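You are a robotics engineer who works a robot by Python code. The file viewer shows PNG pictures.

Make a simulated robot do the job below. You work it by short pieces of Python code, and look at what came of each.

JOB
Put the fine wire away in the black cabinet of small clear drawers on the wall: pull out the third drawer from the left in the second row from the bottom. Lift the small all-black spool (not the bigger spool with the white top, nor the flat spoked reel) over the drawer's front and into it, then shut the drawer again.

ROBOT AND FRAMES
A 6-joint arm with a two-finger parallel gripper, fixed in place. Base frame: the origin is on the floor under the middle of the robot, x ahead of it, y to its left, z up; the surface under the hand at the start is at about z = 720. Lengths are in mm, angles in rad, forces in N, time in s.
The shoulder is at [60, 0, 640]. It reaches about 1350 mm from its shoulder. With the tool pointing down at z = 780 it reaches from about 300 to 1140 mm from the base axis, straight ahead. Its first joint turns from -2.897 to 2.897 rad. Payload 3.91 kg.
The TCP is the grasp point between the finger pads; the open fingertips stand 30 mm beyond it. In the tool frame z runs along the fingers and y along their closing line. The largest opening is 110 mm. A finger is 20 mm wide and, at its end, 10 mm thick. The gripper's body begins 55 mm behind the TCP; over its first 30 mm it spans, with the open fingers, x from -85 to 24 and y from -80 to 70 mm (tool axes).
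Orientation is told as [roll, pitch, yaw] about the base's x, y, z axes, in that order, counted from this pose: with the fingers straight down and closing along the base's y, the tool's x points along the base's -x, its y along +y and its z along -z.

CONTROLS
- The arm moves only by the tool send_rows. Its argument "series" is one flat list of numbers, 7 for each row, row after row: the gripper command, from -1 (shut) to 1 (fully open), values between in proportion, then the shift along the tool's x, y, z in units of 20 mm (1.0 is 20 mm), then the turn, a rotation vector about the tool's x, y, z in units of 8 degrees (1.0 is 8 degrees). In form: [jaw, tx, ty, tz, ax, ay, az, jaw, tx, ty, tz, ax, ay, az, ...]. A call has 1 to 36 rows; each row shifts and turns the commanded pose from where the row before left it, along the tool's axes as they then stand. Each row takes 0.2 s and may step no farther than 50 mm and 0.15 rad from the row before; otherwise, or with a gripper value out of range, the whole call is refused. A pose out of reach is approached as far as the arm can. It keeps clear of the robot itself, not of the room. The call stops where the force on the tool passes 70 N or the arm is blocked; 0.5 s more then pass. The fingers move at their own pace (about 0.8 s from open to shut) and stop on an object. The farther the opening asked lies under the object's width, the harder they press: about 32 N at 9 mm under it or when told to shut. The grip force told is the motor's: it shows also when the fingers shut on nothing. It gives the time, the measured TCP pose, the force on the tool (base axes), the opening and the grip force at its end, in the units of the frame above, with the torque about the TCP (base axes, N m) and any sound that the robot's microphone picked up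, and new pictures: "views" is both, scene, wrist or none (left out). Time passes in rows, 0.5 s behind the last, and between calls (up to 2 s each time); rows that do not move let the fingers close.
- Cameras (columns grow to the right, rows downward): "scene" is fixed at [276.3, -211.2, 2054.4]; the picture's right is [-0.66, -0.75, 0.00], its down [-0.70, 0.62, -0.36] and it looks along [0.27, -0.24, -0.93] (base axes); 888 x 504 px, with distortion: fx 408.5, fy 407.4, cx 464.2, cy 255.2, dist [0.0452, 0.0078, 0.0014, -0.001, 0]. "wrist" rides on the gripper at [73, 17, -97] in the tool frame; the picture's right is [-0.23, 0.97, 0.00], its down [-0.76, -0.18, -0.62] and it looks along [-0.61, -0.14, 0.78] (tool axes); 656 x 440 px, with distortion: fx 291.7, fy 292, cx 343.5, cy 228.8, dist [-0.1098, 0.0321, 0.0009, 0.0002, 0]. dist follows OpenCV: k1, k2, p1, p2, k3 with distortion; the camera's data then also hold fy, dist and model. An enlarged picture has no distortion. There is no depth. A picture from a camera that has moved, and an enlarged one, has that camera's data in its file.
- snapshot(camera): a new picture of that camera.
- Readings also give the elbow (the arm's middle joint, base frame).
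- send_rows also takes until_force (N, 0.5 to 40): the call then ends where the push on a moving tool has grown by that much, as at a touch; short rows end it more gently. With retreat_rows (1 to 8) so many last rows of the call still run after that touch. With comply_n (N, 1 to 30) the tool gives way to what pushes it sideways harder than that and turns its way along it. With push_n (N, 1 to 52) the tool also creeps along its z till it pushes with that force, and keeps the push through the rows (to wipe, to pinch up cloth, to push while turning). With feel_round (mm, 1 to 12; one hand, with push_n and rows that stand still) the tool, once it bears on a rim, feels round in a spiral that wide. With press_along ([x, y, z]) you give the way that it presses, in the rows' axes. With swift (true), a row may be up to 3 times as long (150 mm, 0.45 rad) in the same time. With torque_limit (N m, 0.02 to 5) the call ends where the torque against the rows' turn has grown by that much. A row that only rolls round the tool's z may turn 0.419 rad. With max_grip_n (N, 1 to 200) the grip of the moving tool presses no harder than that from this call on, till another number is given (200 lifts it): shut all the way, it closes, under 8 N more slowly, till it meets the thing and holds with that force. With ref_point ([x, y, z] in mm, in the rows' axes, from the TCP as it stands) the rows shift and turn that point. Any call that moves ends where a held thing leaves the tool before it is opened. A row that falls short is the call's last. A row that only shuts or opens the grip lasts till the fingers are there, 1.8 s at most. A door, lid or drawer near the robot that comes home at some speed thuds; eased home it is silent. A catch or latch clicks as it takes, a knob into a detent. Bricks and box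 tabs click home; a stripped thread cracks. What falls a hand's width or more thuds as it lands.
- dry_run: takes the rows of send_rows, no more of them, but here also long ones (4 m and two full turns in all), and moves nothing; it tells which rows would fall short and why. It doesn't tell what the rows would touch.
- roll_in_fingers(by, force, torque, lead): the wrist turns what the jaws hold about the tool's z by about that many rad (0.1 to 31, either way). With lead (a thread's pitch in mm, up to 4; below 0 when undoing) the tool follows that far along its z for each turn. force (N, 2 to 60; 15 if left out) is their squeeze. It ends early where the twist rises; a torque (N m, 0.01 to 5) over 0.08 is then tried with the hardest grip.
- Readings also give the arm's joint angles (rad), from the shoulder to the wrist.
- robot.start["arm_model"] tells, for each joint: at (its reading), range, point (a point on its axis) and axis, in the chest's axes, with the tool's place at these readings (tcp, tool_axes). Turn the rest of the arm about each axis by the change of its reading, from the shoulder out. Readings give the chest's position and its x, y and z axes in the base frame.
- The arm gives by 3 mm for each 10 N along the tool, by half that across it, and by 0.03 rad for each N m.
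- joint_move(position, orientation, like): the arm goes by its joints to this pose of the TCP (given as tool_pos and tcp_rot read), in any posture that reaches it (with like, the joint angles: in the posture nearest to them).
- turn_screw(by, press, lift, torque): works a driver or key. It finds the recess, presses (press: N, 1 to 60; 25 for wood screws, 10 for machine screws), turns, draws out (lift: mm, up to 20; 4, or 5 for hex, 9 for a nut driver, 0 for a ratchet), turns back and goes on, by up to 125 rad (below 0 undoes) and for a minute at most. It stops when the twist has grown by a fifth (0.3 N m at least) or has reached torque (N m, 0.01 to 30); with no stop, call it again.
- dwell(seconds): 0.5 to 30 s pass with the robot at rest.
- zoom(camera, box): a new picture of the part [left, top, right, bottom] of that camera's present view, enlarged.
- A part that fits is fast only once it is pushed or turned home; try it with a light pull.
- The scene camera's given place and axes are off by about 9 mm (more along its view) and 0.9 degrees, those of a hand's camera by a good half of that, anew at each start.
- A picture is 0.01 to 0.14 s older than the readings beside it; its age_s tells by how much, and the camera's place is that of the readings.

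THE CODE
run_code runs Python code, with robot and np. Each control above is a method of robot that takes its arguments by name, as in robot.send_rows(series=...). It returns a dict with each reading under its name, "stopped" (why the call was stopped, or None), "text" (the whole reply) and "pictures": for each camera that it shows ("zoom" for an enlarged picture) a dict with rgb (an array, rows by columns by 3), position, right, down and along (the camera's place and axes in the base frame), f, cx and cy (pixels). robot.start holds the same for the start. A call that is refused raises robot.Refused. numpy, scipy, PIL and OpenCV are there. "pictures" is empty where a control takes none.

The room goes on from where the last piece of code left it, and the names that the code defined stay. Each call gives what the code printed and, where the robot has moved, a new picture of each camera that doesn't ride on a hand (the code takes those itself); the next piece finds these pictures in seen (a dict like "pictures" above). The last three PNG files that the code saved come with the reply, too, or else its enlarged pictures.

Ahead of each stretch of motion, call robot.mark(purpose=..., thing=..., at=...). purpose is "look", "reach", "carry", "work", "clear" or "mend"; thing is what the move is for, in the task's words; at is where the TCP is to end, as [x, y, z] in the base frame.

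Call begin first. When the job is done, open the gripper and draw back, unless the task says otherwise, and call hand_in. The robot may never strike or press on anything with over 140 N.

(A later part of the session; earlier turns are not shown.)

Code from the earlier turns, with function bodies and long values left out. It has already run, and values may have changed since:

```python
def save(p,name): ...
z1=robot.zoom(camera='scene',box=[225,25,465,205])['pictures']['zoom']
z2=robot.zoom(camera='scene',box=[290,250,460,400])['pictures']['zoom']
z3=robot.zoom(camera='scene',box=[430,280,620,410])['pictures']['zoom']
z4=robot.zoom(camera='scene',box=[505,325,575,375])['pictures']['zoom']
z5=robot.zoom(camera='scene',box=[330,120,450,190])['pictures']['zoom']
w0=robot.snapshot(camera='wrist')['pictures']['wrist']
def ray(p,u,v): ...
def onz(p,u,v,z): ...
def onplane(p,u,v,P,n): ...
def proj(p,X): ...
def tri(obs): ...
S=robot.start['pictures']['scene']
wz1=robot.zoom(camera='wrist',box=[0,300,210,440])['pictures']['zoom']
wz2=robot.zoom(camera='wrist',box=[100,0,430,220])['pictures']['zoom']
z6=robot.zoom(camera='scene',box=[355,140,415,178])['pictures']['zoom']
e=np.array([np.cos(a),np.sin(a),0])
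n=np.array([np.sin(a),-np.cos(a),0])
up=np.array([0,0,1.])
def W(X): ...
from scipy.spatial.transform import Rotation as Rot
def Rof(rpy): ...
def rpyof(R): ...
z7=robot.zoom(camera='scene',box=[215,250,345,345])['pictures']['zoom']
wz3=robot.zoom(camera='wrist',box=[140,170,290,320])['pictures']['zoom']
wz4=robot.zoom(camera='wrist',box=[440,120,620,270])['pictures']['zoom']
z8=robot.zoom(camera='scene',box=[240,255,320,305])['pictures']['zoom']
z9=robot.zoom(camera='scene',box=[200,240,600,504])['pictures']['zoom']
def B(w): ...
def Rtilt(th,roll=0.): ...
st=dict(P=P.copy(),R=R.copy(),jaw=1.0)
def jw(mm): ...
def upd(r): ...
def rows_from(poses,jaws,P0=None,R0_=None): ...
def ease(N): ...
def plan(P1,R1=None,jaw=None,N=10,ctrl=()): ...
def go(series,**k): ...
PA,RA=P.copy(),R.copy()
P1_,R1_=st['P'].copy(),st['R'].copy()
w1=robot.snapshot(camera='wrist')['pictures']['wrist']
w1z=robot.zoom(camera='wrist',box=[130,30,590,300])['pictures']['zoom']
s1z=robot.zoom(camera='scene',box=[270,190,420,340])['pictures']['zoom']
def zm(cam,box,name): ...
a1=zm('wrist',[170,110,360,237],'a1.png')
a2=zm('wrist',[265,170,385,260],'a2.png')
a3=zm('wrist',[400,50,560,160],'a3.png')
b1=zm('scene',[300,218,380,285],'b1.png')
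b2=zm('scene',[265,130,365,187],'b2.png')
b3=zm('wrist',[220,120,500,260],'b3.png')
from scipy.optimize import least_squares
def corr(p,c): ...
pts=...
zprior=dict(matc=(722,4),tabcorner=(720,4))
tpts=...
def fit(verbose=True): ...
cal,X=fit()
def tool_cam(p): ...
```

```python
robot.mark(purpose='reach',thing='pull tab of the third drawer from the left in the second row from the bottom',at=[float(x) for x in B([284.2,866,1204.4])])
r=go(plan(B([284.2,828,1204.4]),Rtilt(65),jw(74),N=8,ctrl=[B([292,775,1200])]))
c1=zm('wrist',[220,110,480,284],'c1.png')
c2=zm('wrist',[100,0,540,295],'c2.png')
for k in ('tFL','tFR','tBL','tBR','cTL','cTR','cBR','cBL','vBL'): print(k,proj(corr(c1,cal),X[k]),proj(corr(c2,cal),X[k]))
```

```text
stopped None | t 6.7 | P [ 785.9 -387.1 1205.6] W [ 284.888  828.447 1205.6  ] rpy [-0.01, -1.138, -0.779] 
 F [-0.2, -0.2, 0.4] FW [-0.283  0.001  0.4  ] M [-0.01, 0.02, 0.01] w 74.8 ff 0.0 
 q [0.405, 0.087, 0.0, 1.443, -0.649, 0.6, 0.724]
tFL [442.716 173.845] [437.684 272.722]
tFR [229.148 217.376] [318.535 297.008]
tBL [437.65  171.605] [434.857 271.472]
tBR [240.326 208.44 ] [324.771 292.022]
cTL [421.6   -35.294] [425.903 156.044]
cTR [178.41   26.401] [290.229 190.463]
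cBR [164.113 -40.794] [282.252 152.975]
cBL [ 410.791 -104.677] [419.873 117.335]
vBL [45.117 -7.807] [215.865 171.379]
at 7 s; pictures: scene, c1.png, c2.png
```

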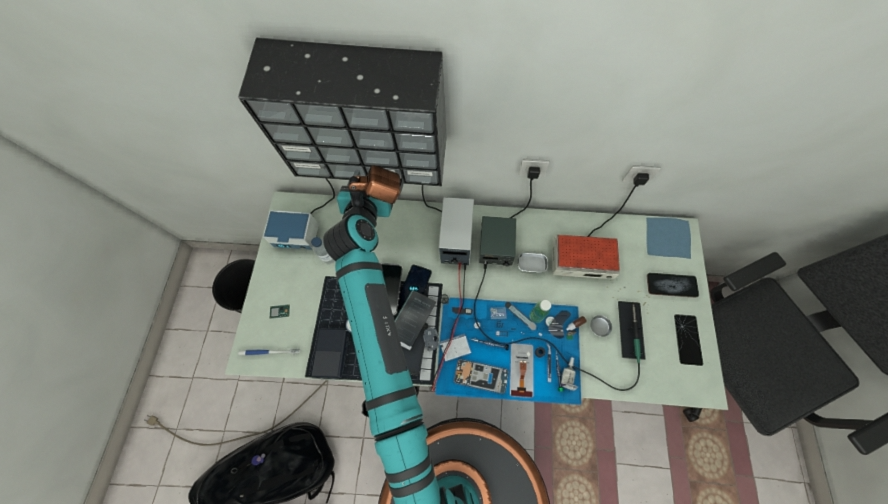

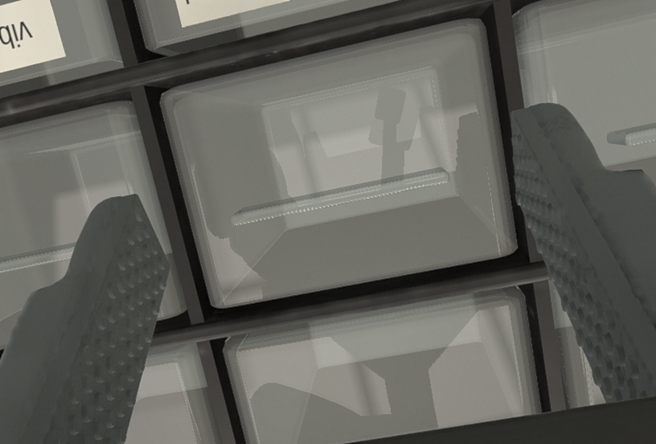

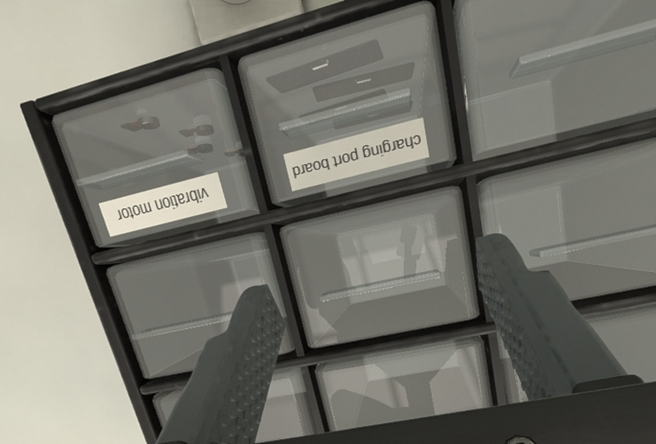

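```python
for k,uv in dict(cTL=(429,157),cTR=(292,191),cBR=(284,154),cBL=(423,118),vBL=(218,172),vTR=(112,237),vBR=(99,202),cabR=(20,104)).items(): pts[k].append((c2,)+uv)
pts['tFL'].append((c1,447,177)); pts['tFR'].append((c1,233,220))
tpts+=[(c1,138,194,1,-37.4),(c1,168,258,-1,-37.4),(c1,512,111,1,37.4),(c1,516,200,-1,37.4)]
cal,X=fit()
nf=np.mean([X[k]@n for k in ('cTL','cTR','cBL','cBR')]); print('front',nf)
q=corr(c1,cal)
for uv in [(160,95),(483,20),(517,250),(212,308),(320,52),(365,283),(370,295)]: print(uv,W(onplane(q,*uv,n*nf,n)))
q=corr(z1,cal)
C=onplane(q,150,205,n*nf,n);D=onplane(q,697,238,n*nf,n);print(W(C),W(D))
print(W(onz(q,201,41,C[2])),W(onz(q,715,73,D[2])))
q=corr(z4,cal); print('spool',W(onz(q,452,270,740)),onz(q,452,270,740))
c3=zm('wrist',[280,115,430,235],'c3.png')
```

```text
cost 24.853193749774082 cal [ 1.242 -4.798 -6.264  0.003  0.016  0.001  0.81  -3.997 -1.286 -0.    -0.01   0.008  9.536 29.425] maxres 3.5572241080297973
cTL [ 316.655  897.086 1146.29 ]
cTR [ 253.109  897.697 1146.133]
cBR [ 253.697  897.533 1129.948]
cBL [ 316.794  896.824 1130.6  ]
vTR [ 157.777  897.989 1146.386]
vBR [ 157.811  897.609 1129.826]
vBL [ 220.991  897.156 1130.354]
rTL [ 508.316  896.74  1146.197]
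rTR [ 445.035  897.141 1146.108]
rBR [ 444.747  896.817 1130.212]
rBL [ 508.146  896.404 1130.356]
cabR [ 136.571  897.231 1080.588]
cabL [ 530.212  896.538 1080.636]
tFL [ 312.015  882.396 1196.076]
tFR [ 257.881  882.658 1195.855]
tBL [ 311.697  896.878 1196.433]
tBR [ 257.767  897.549 1195.372]
solder [395.972 565.44  759.116]
reel [123.512 674.69  728.797]
matc [529.174 726.387 723.682]
card [425.206 789.258 732.136]
card2 [215.008 499.056 748.438]
card3 [462.387 668.76  720.499]
tabcorner [771.717 395.278 721.097]
front 897.2850208857512
(160, 95) [ 243.208  897.285 1161.125]
(483, 20) [ 328.038  897.285 1161.449]
(517, 250) [ 328.022  897.285 1220.306]
(212, 308) [ 242.576  897.285 1220.484]
(320, 52) [ 286.957  897.285 1159.906]
(365, 283) [ 286.582  897.285 1221.527]
(370, 295) [ 287.283  897.285 1225.131]
[ 526.299  897.285 1376.813] [ 133.405  897.285 1378.151]
[ 527.189 1052.4   1376.813] [ 134.051 1049.957 1378.151]
spool [-193.675  524.565  740.   ] [ 232.2   -508.685  740.   ]
at 7 s; pictures: c3.png
```

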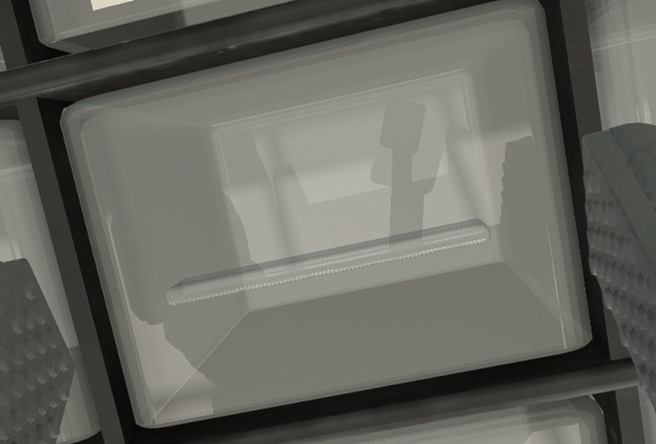

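```python
Rc1=Rtilt(65);Pc1=B([345,700,1160])
Rc2=Rc1@R1_.T@Rtilt(65); Pc2=Pc1+Rc1@R1_.T@(B([284.2,828,1204.4])-P1_)
print(W(Pc2),rpyof(Rc2), W(Rot.from_matrix(Rc2@Rtilt(65).T).as_rotvec()), W(Rot.from_matrix(st['R']@Rtilt(65).T).as_rotvec()),W(Rot.from_matrix(R1_@Rtilt(65).T).as_rotvec()))
q=tool_cam(wz4)
for uv in [(114,89),(150,75),(185,83),(240,147),(290,148),(360,215),(420,265),(510,350),(400,385),(540,350),(630,428)]:
    print(uv,onplane(q,*uv,np.array([9.5,0,0]),np.array([1.,0,0])))
q=tool_cam(w0)
for uv in [(138,318),(98,390),(583,250),(653,325),(110,397),(640,340)]:
    print(uv,onplane(q,*uv,np.array([20,0,0]),np.array([1.,0,0])))
d1=zm('scene',[330,155,420,235],'d1.png')
```

```text
[ 286.861  828.842 1204.526] [-0.008 -1.134 -0.778] [ 0.001 -0.003  0.004] [-0.004 -0.004  0.001] [-0.001  0.003 -0.004]
(114, 89) [ 9.5   53.84  27.534]
(150, 75) [ 9.5   60.282 29.682]
(185, 83) [ 9.5   63.792 24.312]
(240, 147) [ 9.5   62.817  2.463]
(290, 148) [ 9.5   68.024 -0.279]
(360, 215) [  9.5    67.778 -17.376]
(420, 265) [  9.5    68.274 -27.814]
(510, 350) [  9.5    68.079 -41.665]
(400, 385) [  9.5    57.389 -43.771]
(540, 350) [  9.5    70.226 -42.246]
(630, 428) [  9.5    70.337 -52.151]
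(138, 318) [ 20.    -58.886 -53.144]
(98, 390) [ 20.    -58.024 -72.818]
(583, 250) [ 20.     55.014 -53.789]
(653, 325) [ 20.     55.281 -72.608]
(110, 397) [ 20.    -53.176 -74.598]
(640, 340) [ 20.     51.567 -74.809]
at 7 s; pictures: d1.png
```

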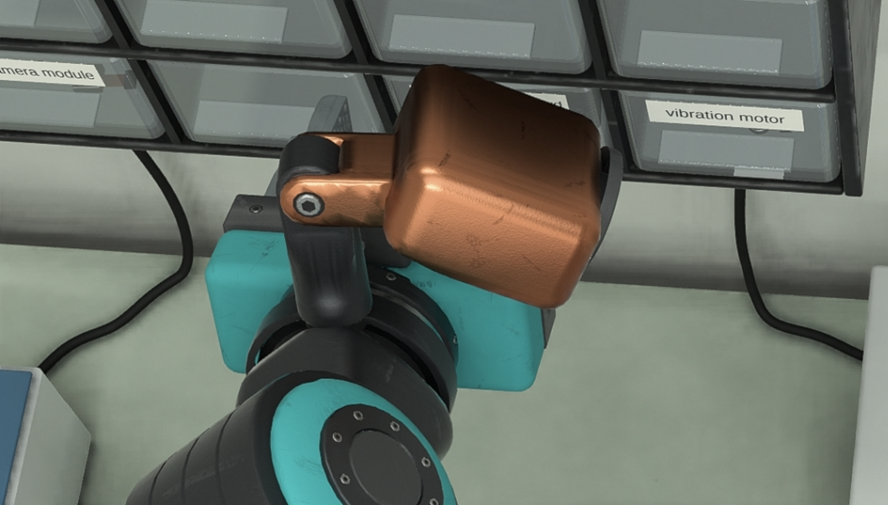

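```python
robot.mark(purpose='reach',thing='pull tab of the third drawer from the left in the second row from the bottom',at=[float(x) for x in B([285,863.8,1206])])
r=go(plan(B([285,863.8,1206]),N=5),until_force=4); print(r['text'])
e1=zm('wrist',[210,110,490,298],'e1.png')
e2=zm('scene',[340,135,420,195],'e2.png')
for k in ('tFL','tFR','tBL','tBR'): print(k,proj(corr(e1,cal),X[k]),st['R'].T@(X[k]-st['P']))
```

```text
stopped None | t 8.6 | P [ 811.4 -408.9 1204.6] W [ 287.621  861.884 1204.6  ] rpy [-0.007, -1.135, -0.781] 
 F [-0.4, 0.1, 0.3] FW [-0.213 -0.353  0.3  ] M [0.0, 0.0, -0.01] w 74.8 ff 0.2 
 q [0.422, 0.145, 0.0, 1.374, -0.616, 0.6, 0.686]
time: 8.6
tool_pos: [811.4, -408.9, 1204.6]
tcp_rot: [-0.007, -1.135, -0.781]
contact_force: [-0.4, 0.1, 0.3]
moment: [0.0, 0.0, -0.01]
width: 74.8
finger_force: 0.2
joint angles: [0.422, 0.145, 0.0, 1.374, -0.616, 0.6, 0.686]
elbow: [179.8, -55.4, 1224.7]
joints allow a turn about the tool's z of: [2.269, -3.665]
chest position: [62.6, -1.3, 640.0]
chest axes: [[1.0, 0.0, -0.0037], [0.0, 1.0, 0.0013], [0.0037, -0.0013, 1.0]]
tFL [454.736 178.357] [-1.012 24.387 22.197]
tFR [207.849 227.371] [ -0.743 -29.746  22.519]
tBL [446.465 173.576] [-7.448 24.046 35.175]
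tBR [222.261 214.67 ] [ -6.591 -29.882  36.223]
at 9 s; pictures: scene, e1.png, e2.png
```

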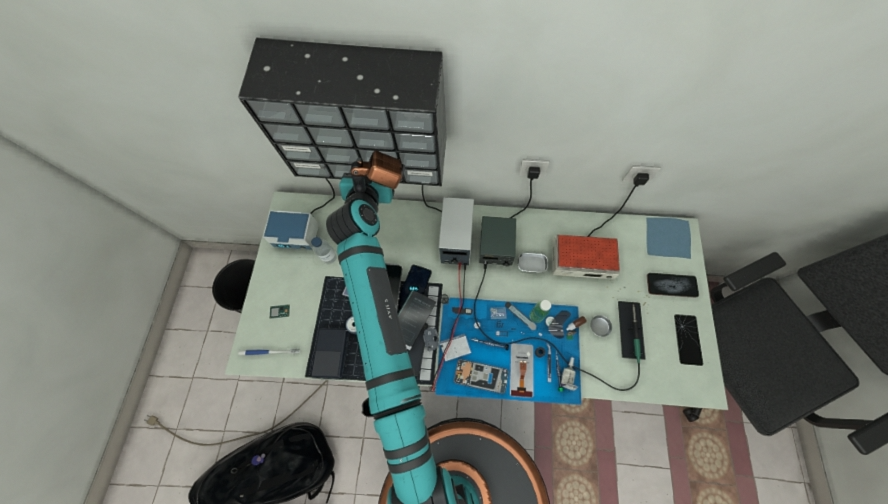

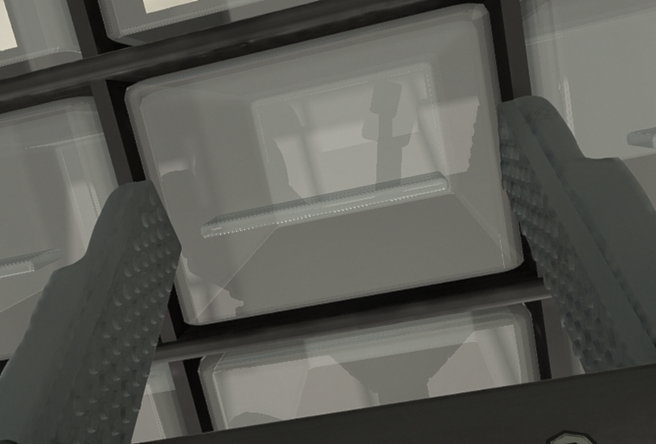

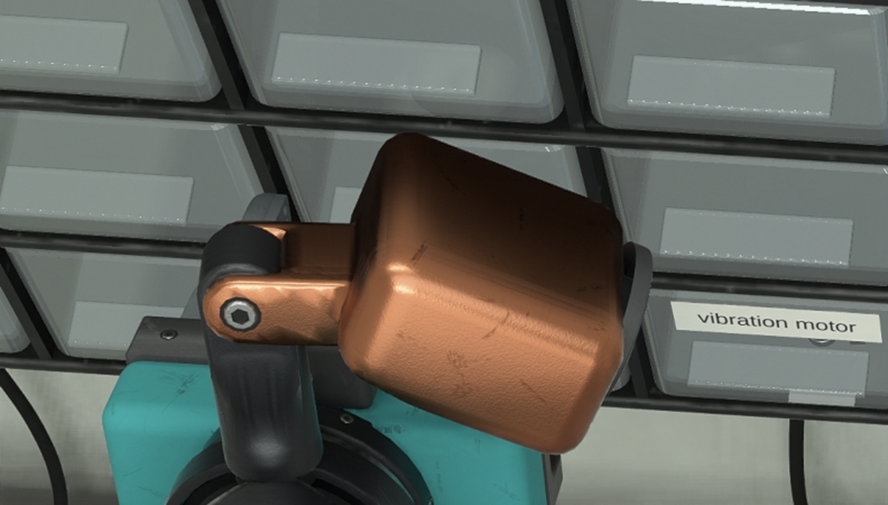

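```python
q=tool_cam(e1)
for uv,t in [((152,181),(9.5,-37.4,29.5)),((181,245),(-9.5,-37.4,29.5)),((500,104),(9.5,37.4,29.5)),((503,187),(-9.5,37.4,29.5))]:
    print(uv,proj(q,t),onplane(q,*uv,np.array(t),np.array([-.6,0,.8])))
def f(x): return np.concatenate([proj(q,x+[0,27.05,0])-[449,182],proj(q,x-[0,27.05,0])-[202,233]])
s=least_squares(f,np.array([0,0,20.]));print('tab front centre in tool',s.x,s.fun)
print(proj(corr(e2,cal),st['P']+st['R']@np.array([-9.5,37.4,29.5])), W(onz(corr(e2,cal),288,196,1201)))
```

```text
(152, 181) [163.353 178.927] [  9.58  -40.042  29.56 ]
(181, 245) [193.246 246.466] [ -8.753 -40.294  30.06 ]
(500, 104) [507.457 103.091] [ 9.628 35.932 29.596]
(503, 187) [511.922 181.882] [-10.062  35.326  29.078]
tab front centre in tool [-1.046 -4.003 21.272] [ 0.023  0.114 -0.025 -0.121]
[284.534 189.106] [ 323.568  890.138 1201.   ]
at 9 s; pictures: none, as the robot has not moved
```

```python
Pg=st['P']+B([-2.2,1.5,0])
robot.mark(purpose='reach',thing='pull tab of the drawer',at=[float(x) for x in Pg])
r=go(rows_from([(Pg,st['R'])]*2,[jw(64),-1]),max_grip_n=30); 
f1=zm('wrist',[210,110,490,298],'f1.png')
```

```text
stopped None | t 9.5 | P [ 810.8 -412.8 1204.6] W [ 284.447  864.228 1204.6  ] rpy [-0.01, -1.132, -0.779] 
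 F [-4.3, 3.0, -0.3] FW [-0.937 -5.159 -0.3  ] M [-0.02, 0.03, -0.99] w 55.5 ff 32.1 
 q [0.426, 0.147, 0.0, 1.37, -0.602, 0.606, 0.672]
at 10 s; pictures: scene, f1.png
```

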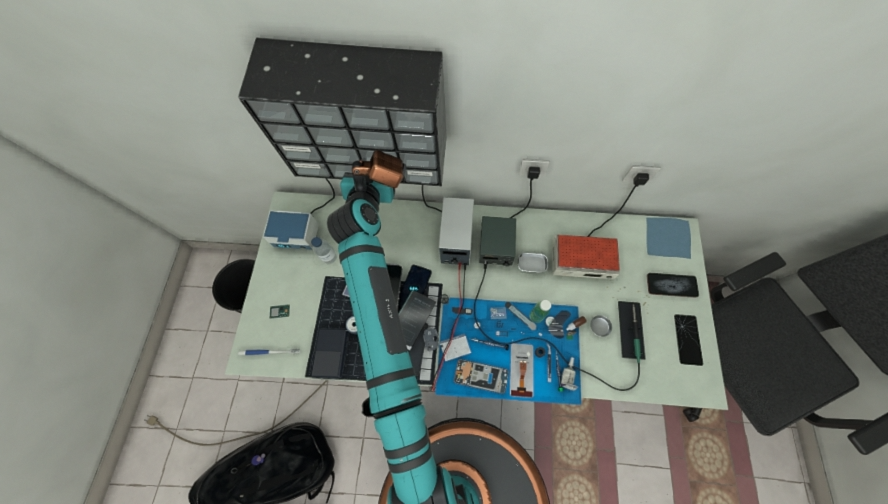

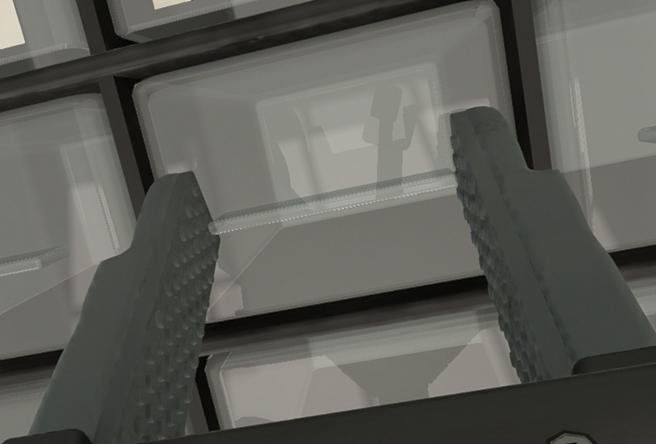

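```python
r=robot.snapshot(camera='wrist'); print(r['text'])
f2=zm('wrist',[250,140,450,274],'f2.png')
```

```text
taken
at 10 s; pictures: f2.png
```

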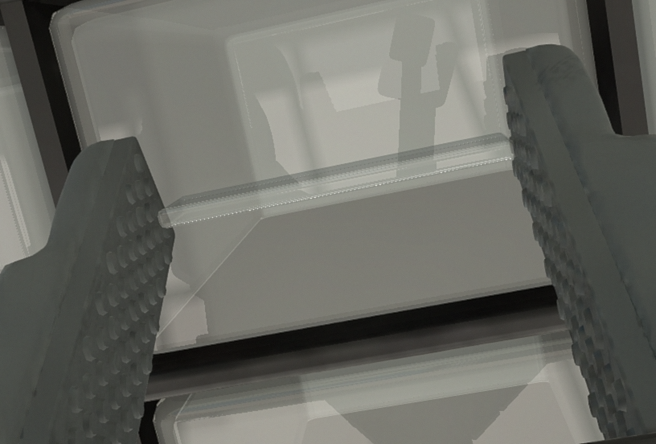

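```python
r=upd(robot.dwell(seconds=0.5))
f3=zm('wrist',[270,175,350,245],'f3.png')
q=tool_cam(f2)
for y in (-27,-28,-29,-30):
    print(y,[onplane(q,*uv,np.array([0,y,0.]),np.array([0,1.,0])) for uv in [(135,137),(174,232),(159,218),(185,200)]])
f4=zm('scene',[355,140,395,170],'f4.png')
```

```text
stopped None | t 10.0 | P [ 811.  -413.  1204.6] W [ 284.448  864.511 1204.6  ] rpy [-0.01, -1.132, -0.779] 
 F [-2.5, 3.3, 0.7] FW [ 0.551 -4.103  0.7  ] M [-0.06, 0.05, -0.96] w 55.5 ff 32.7 
 q [0.426, 0.147, 0.0, 1.37, -0.602, 0.606, 0.672]
-27 [array([ 11.816, -27.   ,  24.13 ]), array([ -6.235, -27.   ,  24.418]), array([ -0.451, -27.   ,  20.197]), array([ -8.087, -27.   ,  36.513])]
-28 [array([ 10.305, -28.   ,  27.137]), array([ -8.186, -28.   ,  27.432]), array([ -2.261, -28.   ,  23.109]), array([-10.083, -28.   ,  39.823])]
-29 [array([  8.795, -29.   ,  30.145]), array([-10.137, -29.   ,  30.447]), array([ -4.071, -29.   ,  26.021]), array([-12.079, -29.   ,  43.133])]
-30 [array([  7.285, -30.   ,  33.153]), array([-12.088, -30.   ,  33.462]), array([ -5.881, -30.   ,  28.932]), array([-14.075, -30.   ,  46.443])]
at 10 s; pictures: scene, f3.png, f4.png
```

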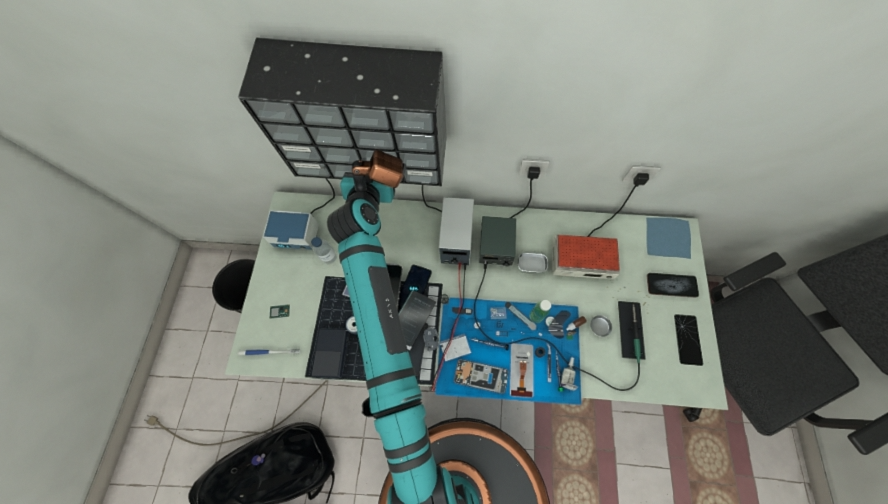

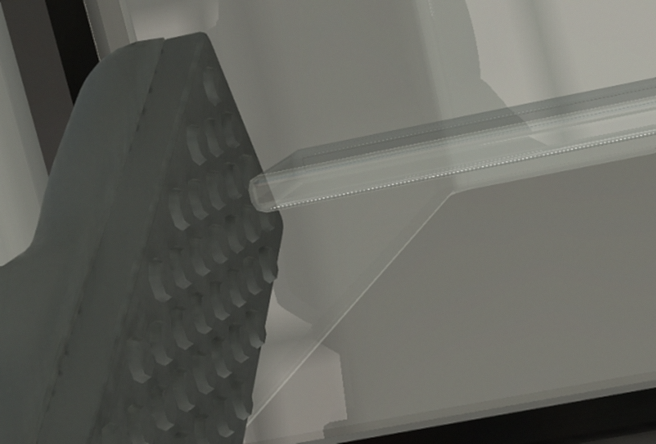

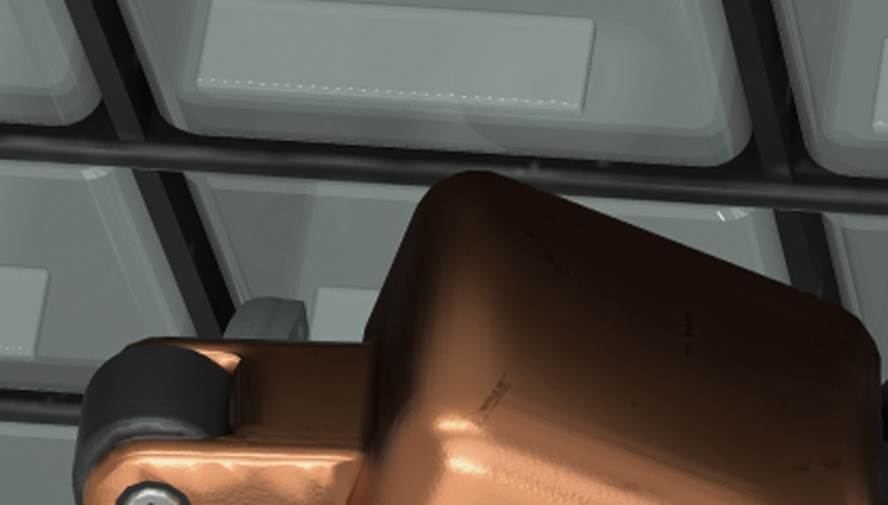

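```python
Pgrip=st['P'].copy()
robot.mark(purpose='work',thing='pull out the third drawer from the left in the second row from the bottom',at=[float(x) for x in Pgrip-105*n])
r=go(plan(st['P']-45*n,N=4),until_force=15); print(r['text'])
g1=zm('wrist',[180,90,520,318],'g1.png')
g2=zm('scene',[330,135,440,215],'g2.png')
```

```text
stopped None | t 12.5 | P [ 778.1 -380.1 1205. ] W [ 284.286  817.984 1205.   ] rpy [-0.012, -1.132, -0.774] 
 F [4.2, 4.6, 0.4] FW [ 6.222 -0.305  0.4  ] M [0.1, 0.02, 0.44] w 55.5 ff 32.3 
 q [0.403, 0.073, 0.0, 1.459, -0.644, 0.604, 0.721]
time: 12.5
tool_pos: [778.1, -380.1, 1205.0]
tcp_rot: [-0.012, -1.132, -0.774]
contact_force: [4.2, 4.6, 0.4]
moment: [0.1, 0.02, 0.44]
width: 55.5
finger_force: 32.3
joint angles: [0.403, 0.073, 0.0, 1.459, -0.644, 0.604, 0.721]
elbow: [141.2, -34.7, 1226.8]
joints allow a turn about the tool's z of: [2.269, -3.665]
chest position: [62.7, -0.9, 640.0]
chest axes: [[1.0, 0.0001, -0.0038], [-0.0001, 1.0, 0.0006], [0.0038, -0.0006, 1.0]]
at 12 s; pictures: scene, g1.png, g2.png
```

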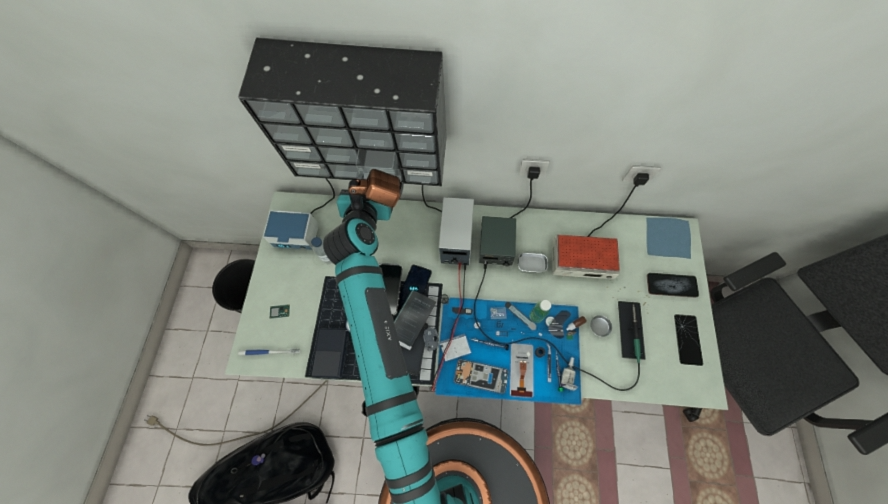

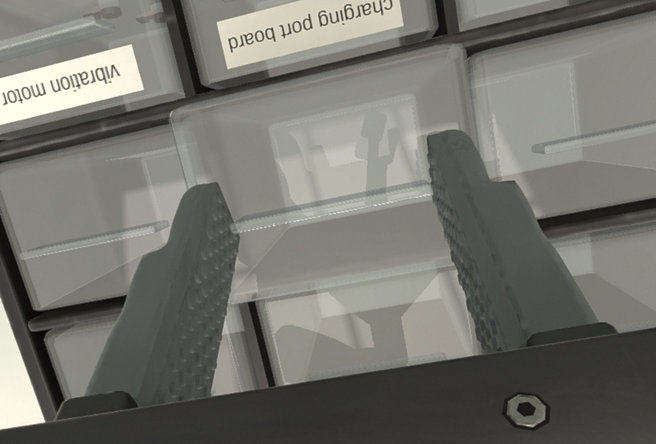

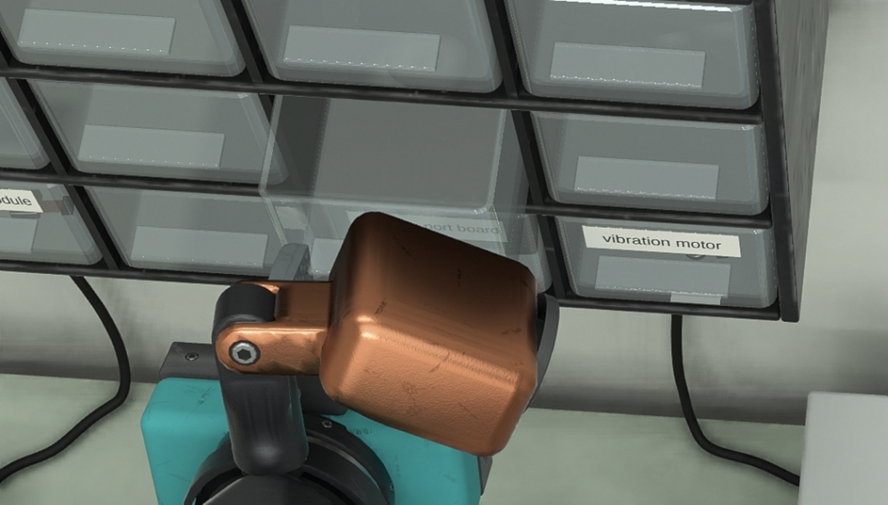

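```python
robot.mark(purpose='work',thing='pull out the third drawer from the left in the second row from the bottom',at=[float(x) for x in st['P']-66*n+1.0*e])
r=go(plan(st['P']-66*n+1.0*e,N=6),until_force=7); print(r['text']); print('pulled',(Pgrip-st['P'])@n)
h1=zm('wrist',[180,90,520,318],'h1.png')
h2=zm('scene',[330,135,440,225],'h2.png')
```

```text
stopped None | t 15.6 | P [ 733.2 -334.8 1205.4] W [ 284.346  754.202 1205.4  ] rpy [-0.012, -1.133, -0.779] 
 F [-1.0, -0.5, -0.5] FW [-1.062 -0.35  -0.5  ] M [0.05, 0.12, 0.74] w 55.1 ff 31.7 
 q [0.358, -0.028, 0.0, 1.573, -0.709, 0.625, 0.796]
time: 15.6
tool_pos: [733.2, -334.8, 1205.4]
tcp_rot: [-0.012, -1.133, -0.779]
contact_force: [-1.0, -0.5, -0.5]
moment: [0.05, 0.12, 0.74]
width: 55.1
finger_force: 31.7
joint angles: [0.358, -0.028, 0.0, 1.573, -0.709, 0.625, 0.796]
elbow: [86.5, -7.0, 1233.9]
joints allow a turn about the tool's z of: [2.094, -3.665]
chest position: [62.0, -1.1, 640.1]
chest axes: [[1.0, -0.0001, -0.0028], [0.0001, 1.0, 0.0009], [0.0028, -0.0009, 1.0]]
pulled 110.30897313232356
at 16 s; pictures: scene, h1.png, h2.png
```

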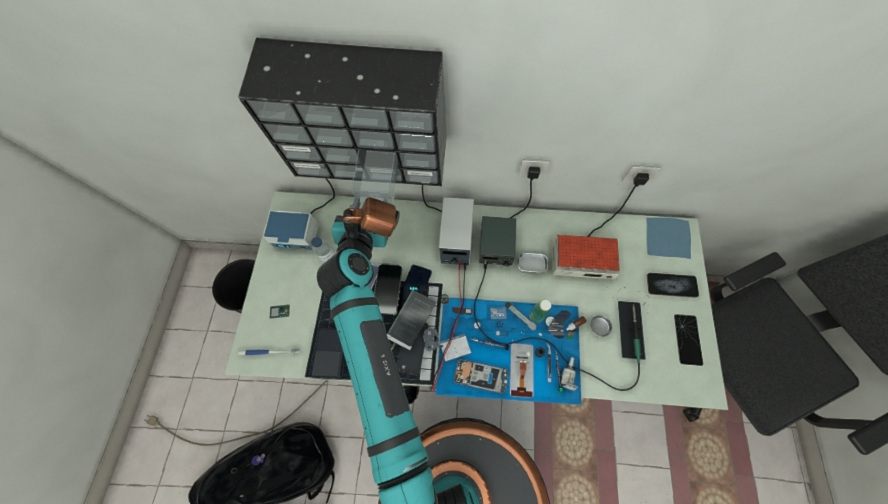

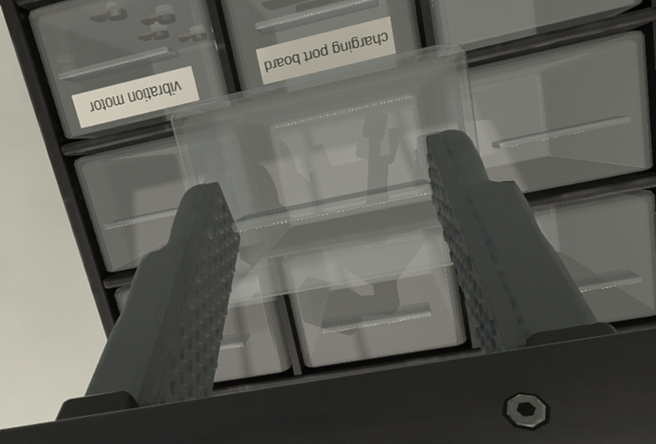

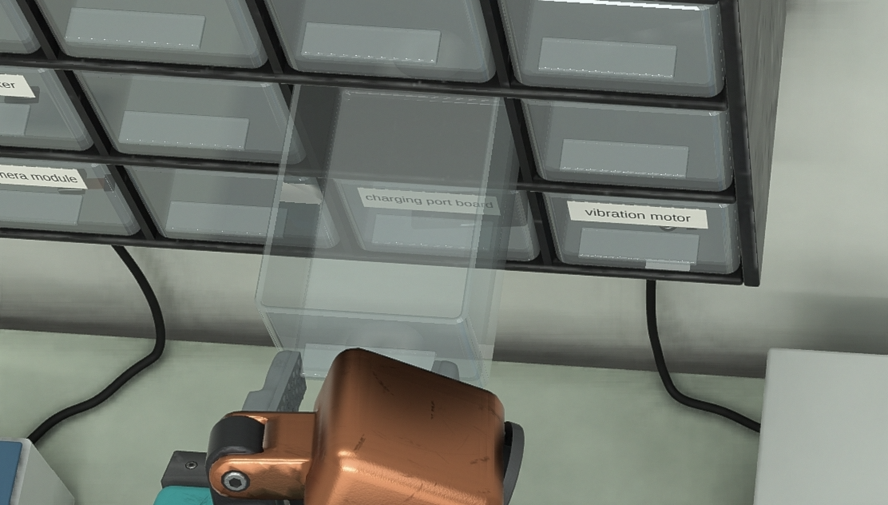

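```python
Popen=st['P'].copy(); Ropen=st['R'].copy()
i1=zm('scene',[527,342,551,362],'i1.png')
q=corr(z4,cal)
for nm,uv,z in [('L',(403,262),745),('R',(500,265),745),('T',(452,220),745),('Bt',(440,330),724),('Lb',(388,280),724),('disp',(376,280),724),('tw',(526,280),724),('cable',(450,150),726)]: print(nm,W(onz(q,*uv,z)))
q=corr(z3,cal)
print('bottle base',W(onz(q,495,135,724)),[W(onz(q,525,99,z)) for z in (780,800,820,840)])
q=corr(h2,cal)
for uv in [(257,305),(470,320),(293,85),(503,98)]: print(W(onz(q,*uv,1221.5)))
```

```text
L [-177.581  525.251  745.   ]
R [-207.613  526.471  745.   ]
T [-192.679  539.171  745.   ]
Bt [-192.939  507.986  724.   ]
Lb [-176.506  522.196  724.   ]
disp [-172.738  521.929  724.   ]
tw [-219.856  525.276  724.   ]
cable [-195.385  563.818  726.   ]
bottle base [-186.655  645.61   724.   ] [array([-200.961,  664.422,  780.   ]), array([-197.086,  659.445,  800.   ]), array([-193.211,  654.468,  820.   ]), array([-189.336,  649.49 ,  840.   ])]
[ 326.263  793.291 1221.5  ]
[ 238.849  792.869 1221.5  ]
[ 328.398  898.991 1221.5  ]
[ 238.964  899.253 1221.5  ]
at 16 s; pictures: i1.png
```

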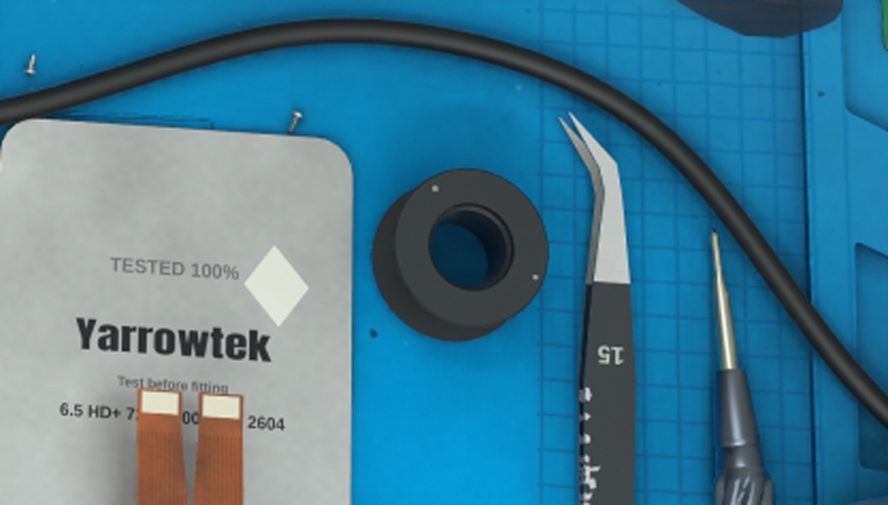

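```python
def Ryaw(psi,th): return Rot.from_euler('z',psi,degrees=True).as_matrix()@Rtilt(th)
Rs=Ryaw(-85,32)
sp=B([-192.5,524.5,723])
Pgr=sp+np.array([0,0,10.])-Rs[:,2]*27
Ppre=Pgr-Rs[:,2]*70+up*55
print(W(Pgr),W(Ppre))
P0=st['P'].copy()
robot.mark(purpose='clear',thing='pull tab of the open drawer',at=[float(x) for x in P0-36*n])
r=go(rows_from([(P0,st['R']),(P0-2*n,st['R']),(P0-16*n,st['R']),(P0-36*n,st['R'])],[jw(68)]*4))
rows=plan(Ppre,Rs,jw(48),N=19,ctrl=[st['P']+B([-170,-150,-70])])
print(robot.dry_run(series=rows)['text'])
robot.mark(purpose='reach',thing='small all-black spool',at=[float(x) for x in Pgr])
r=go(rows)
j0=robot.snapshot(camera='wrist')['pictures']['wrist']; j0.update(cam='wrist',TP=st['P'].copy(),TR=st['R'].copy()); save(j0,'j0.png')
u=proj(corr(j0,cal),sp+up*15); print(u)
j1=zm('wrist',[int(u[0]-75),max(0,int(u[1]-50)),int(u[0]+75),max(0,int(u[1]-50))+100],'j1.png')
j2=zm('scene',[330,135,440,225],'j2.png')
```

```text
[-178.247  523.253  755.897] [-141.293  520.02   870.261]
stopped None | t 17.3 | P [ 707.2 -308.9 1205.6] W [ 284.147  717.504 1205.6  ] rpy [-0.013, -1.132, -0.768] 
 F [0.2, -0.2, -0.5] FW [ 0.001  0.283 -0.5  ] M [-0.02, -0.01, 0.0] w 68.1 ff 0.1 
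 q [0.332, -0.084, 0.0, 1.628, -0.728, 0.635, 0.819]
every row is in reach
stopped None | t 22.2 | P [ 267.6 -466.4  868.3] W [-138.76   519.504  868.3  ] rpy [-0.002, -0.557, -2.276] 
 F [0.7, 0.4, -0.1] FW [ 0.779  0.209 -0.1  ] M [0.0, 0.01, -0.01] w 48.4 ff 0.1 
 q [0.946, -0.15, 0.0, 2.157, -0.623, 1.077, 1.618]
[343.123  87.326]
at 22 s; pictures: scene, j0.png, j1.png, j2.png
```

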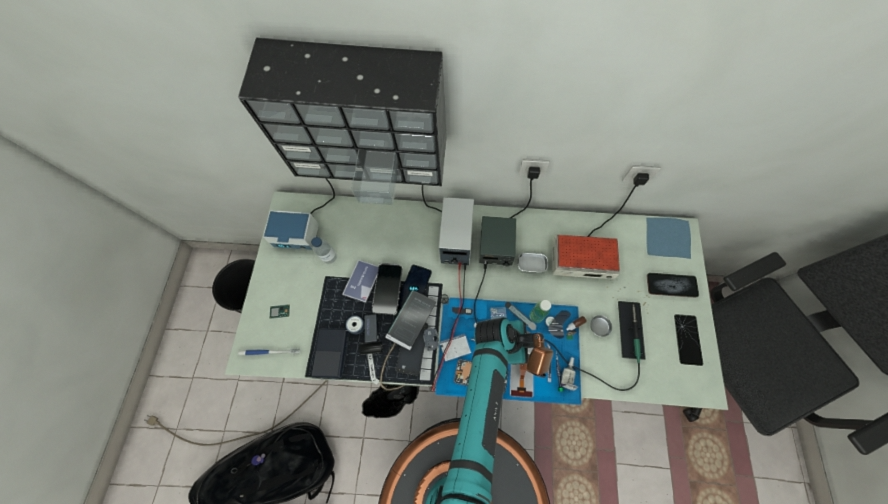

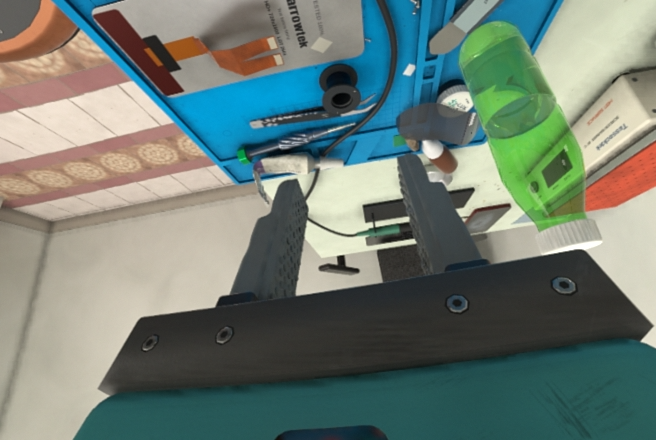

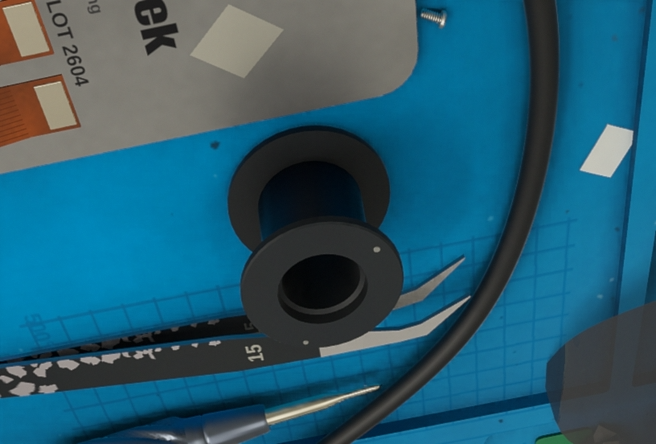

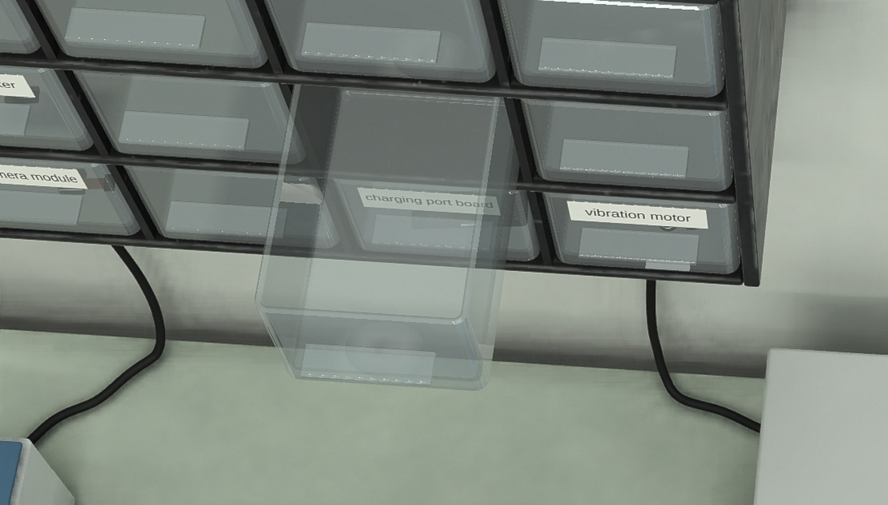

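```python
pts.update(dot1=[(j1,377,249),(i1,435,188)],dot2=[(j1,305,342),(i1,535,277)],speck=[(j1,215,145),(i1,374,333)],
 d1=[(j1,243,78),(i1,309,288)],d2=[(j1,283,27),(i1,275,245)],d3=[(j1,190,56),(i1,280,326)],d4=[(j1,230,5),(i1,245,283)],
 tw1=[(j1,466,255),(i1,559,117)],tw2=[(j1,470,296),(i1,570,112)],sd=[(j1,379,387),(i1,714,230)])
cal0=cal.copy();X0=dict(X)
cal,X=fit()
def circ(p,uvs,z):
    Q=np.array([W(onz(corr(p,cal),*uv,z))[:2] for uv in uvs])
    s=least_squares(lambda x:np.linalg.norm(Q-x[:2],axis=1)-x[2],np.r_[Q.mean(0),15]);return s.x
zt=(X['dot1'][2]+X['dot2'][2])/2
print('top',circ(j1,[(241,290),(403,275),(320,347),(322,221)],zt),circ(i1,[(395,245),(548,250),(470,169),(472,326)],zt))
print('bot',circ(j1,[(228,197),(390,188),(310,130),(255,148),(365,146)],X['speck'][2]+1.5))
print('cap',W(tri([(corr(j0,cal),573,247),(corr(z3,cal),525,99)])[0]))
print('bottle side',W(onz(corr(j0,cal),460,55,728)),W(onz(corr(j0,cal),522,35,728)))
```

```text
cost 26.63104613173845 cal [ 0.228 -1.837 -2.76   0.001  0.016 -0.001  0.729 -4.028 -1.732 -0.001 -0.008  0.008  9.536 29.321] maxres 3.6360842646252327
cTL [ 316.769  897.701 1145.969]
cTR [ 252.921  898.327 1145.801]
cBR [ 253.495  898.185 1129.52 ]
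cBL [ 316.908  897.446 1130.193]
vTR [ 157.184  898.576 1146.045]
vBR [ 157.205  898.192 1129.414]
vBL [ 220.647  897.787 1129.937]
rTL [ 508.963  897.412 1145.893]
rTR [ 445.473  897.805 1145.796]
rBR [ 445.178  897.486 1129.839]
rBL [ 508.796  897.084 1129.981]
cabR [ 135.791  897.799 1079.91 ]
cabL [ 530.967  897.25  1080.03 ]
tFL [ 312.101  882.867 1196.018]
tFR [ 257.756  883.136 1195.78 ]
tBL [ 311.769  897.499 1196.235]
tBR [ 257.667  898.178 1195.143]
solder [395.514 564.75  758.992]
reel [122.329 674.432 727.652]
matc [528.937 726.347 722.812]
card [424.955 789.791 730.174]
card2 [214.291 498.263 747.994]
card3 [462.224 668.727 718.947]
tabcorner [771.268 394.475 721.105]
dot1 [-186.431  532.448  749.755]
dot2 [-206.201  516.865  749.208]
speck [-178.644  507.041  727.415]
d1 [-165.188  514.447  730.024]
d2 [-158.36   522.33   729.587]
d3 [-159.597  506.781  730.01 ]
d4 [-152.503  514.736  730.425]
tw1 [-215.29   551.584  727.181]
tw2 [-215.434  550.791  737.468]
sd [-245.321  530.773  730.998]
top [-193.194  521.796   14.86 ] [-193.763  521.848   15.053]
bot [-193.228  521.696   15.316]
cap [-182.774  636.278  886.183]
bottle side [-189.146  616.904  728.   ] [-179.298  661.365  728.   ]
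at 22 s; pictures: none, as the robot has not moved
```

```python
fl=B([-193.3,521.8,748.6])
Pgr=fl-Rs[:,2]*16.3
robot.mark(purpose='reach',thing='small all-black spool',at=[float(x) for x in Pgr])
dirn=(st['P']-Pgr); dirn/=np.linalg.norm(dirn)
r=go(plan(Pgr+dirn*22,None,jw(42),N=6))
k1=zm('wrist',[240,90,440,250],'k1.png')
q=corr(k1,cal)
for k in ('dot1','dot2','speck','tw1','tw2'): print(k,proj(q,X[k]))
print(W(Pgr))
```

```text
stopped None | t 23.9 | P [ 242.6 -493.   782.2] W [-175.243  520.763  782.2  ] rpy [0.003, -0.555, -2.28] 
 F [0.7, -0.3, -0.6] FW [ 0.285  0.706 -0.6  ] M [0.02, 0.01, 0.0] w 42.4 ff 0.1 
 q [1.021, -0.068, 0.0, 2.251, -0.698, 0.895, 1.688]
dot1 [413.817 209.233]
dot2 [342.296 270.581]
speck [258.367 108.652]
tw1 [484.537 176.938]
tw2 [489.885 216.869]
[-184.695  521.047  762.423]
at 24 s; pictures: scene, k1.png
```

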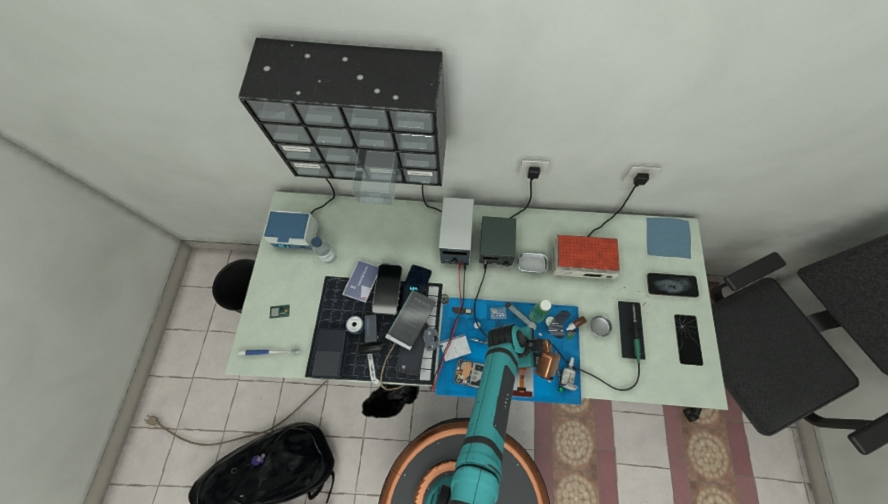

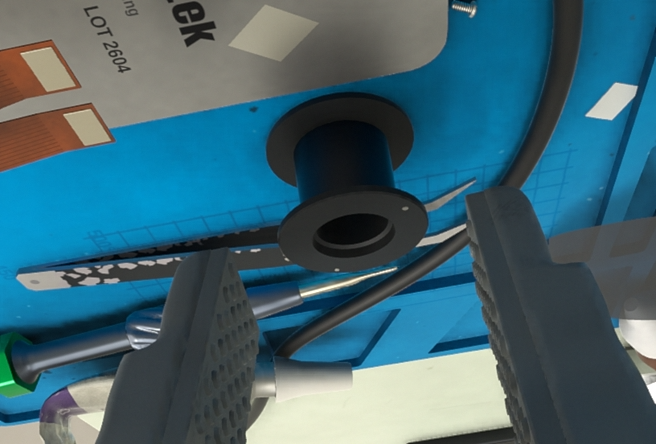

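```python
for k,uv in dict(dot1=(405,209),dot2=(337,270),speck=(254,109),tw1=(476,180),d1=(279,61),d2=(319,22),d3=(228,44),d4=(265,5),sd=(396,268)).items(): pts[k].append((k1,)+uv)
tpts+=[(k1,229,248,1,-21.2),(k1,466,195,1,21.2)]
cal,X=fit(False); print(cal)
for k in ('dot1','dot2','speck','d1','tw1','cTL','tFL','tFR'): print(k,W(X[k]))
zt=(X['dot1'][2]+X['dot2'][2])/2
c_=circ(k1,[(277,236),(429,222),(350,272),(355,190)],zt);print(c_)
print('in tool',st['R'].T@(B([c_[0],c_[1],zt])-st['P']))
q=tool_cam(k1)
for uv,t in [((229,248),(9.5,-21.2,29.5)),((466,195),(9.5,21.2,29.5))]:
    print(uv,onplane(q,*uv,np.array(t),np.array([-.6,0,.8])))
```

```text
[ 5.174 -0.384 -2.239  0.001  0.02  -0.003  0.348 -3.117 -0.584  0.004 -0.007  0.007]
dot1 [-187.091  531.645  748.565]
dot2 [-206.856  516.322  748.052]
speck [-179.127  506.62   726.635]
d1 [-165.632  513.835  729.211]
tw1 [-215.78   550.475  726.611]
cTL [ 316.673  898.505 1145.524]
tFL [ 312.19   883.753 1195.517]
tFR [ 257.894  883.936 1195.419]
[-193.315  520.884   14.886]
in tool [ 2.54  -1.433 38.298]
(229, 248) [  9.767 -23.164  29.701]
(466, 195) [ 9.91  20.374 29.807]
at 24 s; pictures: none, as the robot has not moved
```

```python
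fl=B([-193.5,521.9,747.5])
Pgr=fl-st['R'][:,2]*16.3
robot.mark(purpose='reach',thing='small all-black spool',at=[float(x) for x in Pgr])
r=go(plan(Pgr,N=3),until_force=4)
if r['stopped'] is None:
    r=go([-1,0,0,0,0,0,0],max_grip_n=15); print(r['text'])
l1=zm('wrist',[240,110,440,270],'l1.png')
```

```text
stopped None | t 25.3 | P [ 235.1 -500.5  761.9] W [-185.849  520.8    761.9  ] rpy [0.003, -0.555, -2.28] 
 F [-0.6, 0.2, 0.8] FW [-0.285 -0.565  0.8  ] M [0.02, 0.01, 0.0] w 42.4 ff 0.1 
 q [1.042, -0.044, 0.0, 2.269, -0.723, 0.852, 1.709]
stopped None | t 26.5 | P [ 235.  -500.7  761.7] W [-186.061  520.871  761.7  ] rpy [0.0, -0.557, -2.281] 
 F [0.0, -0.1, 0.9] FW [-0.07   0.071  0.9  ] M [0.02, 0.0, -0.01] w 30.1 ff 16.0 
 q [1.042, -0.042, 0.0, 2.267, -0.723, 0.855, 1.707]
time: 26.5
tool_pos: [235.0, -500.7, 761.7]
tcp_rot: [0.0, -0.557, -2.281]
contact_force: [0.0, -0.1, 0.9]
mean force: [-0.23, 0.13, -0.12]
moment: [0.02, 0.0, -0.01]
width: 30.1
finger_force: 16.0
joint angles: [1.042, -0.042, 0.0, 2.267, -0.723, 0.855, 1.707]
elbow: [70.0, -18.4, 1232.4]
joints allow a turn about the tool's z of: [1.222, -4.712]
chest position: [61.7, -0.9, 639.4]
chest axes: [[1.0, 0.0, -0.0017], [0.0, 1.0, 0.0014], [0.0017, -0.0014, 1.0]]
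at 27 s; pictures: scene, l1.png
```

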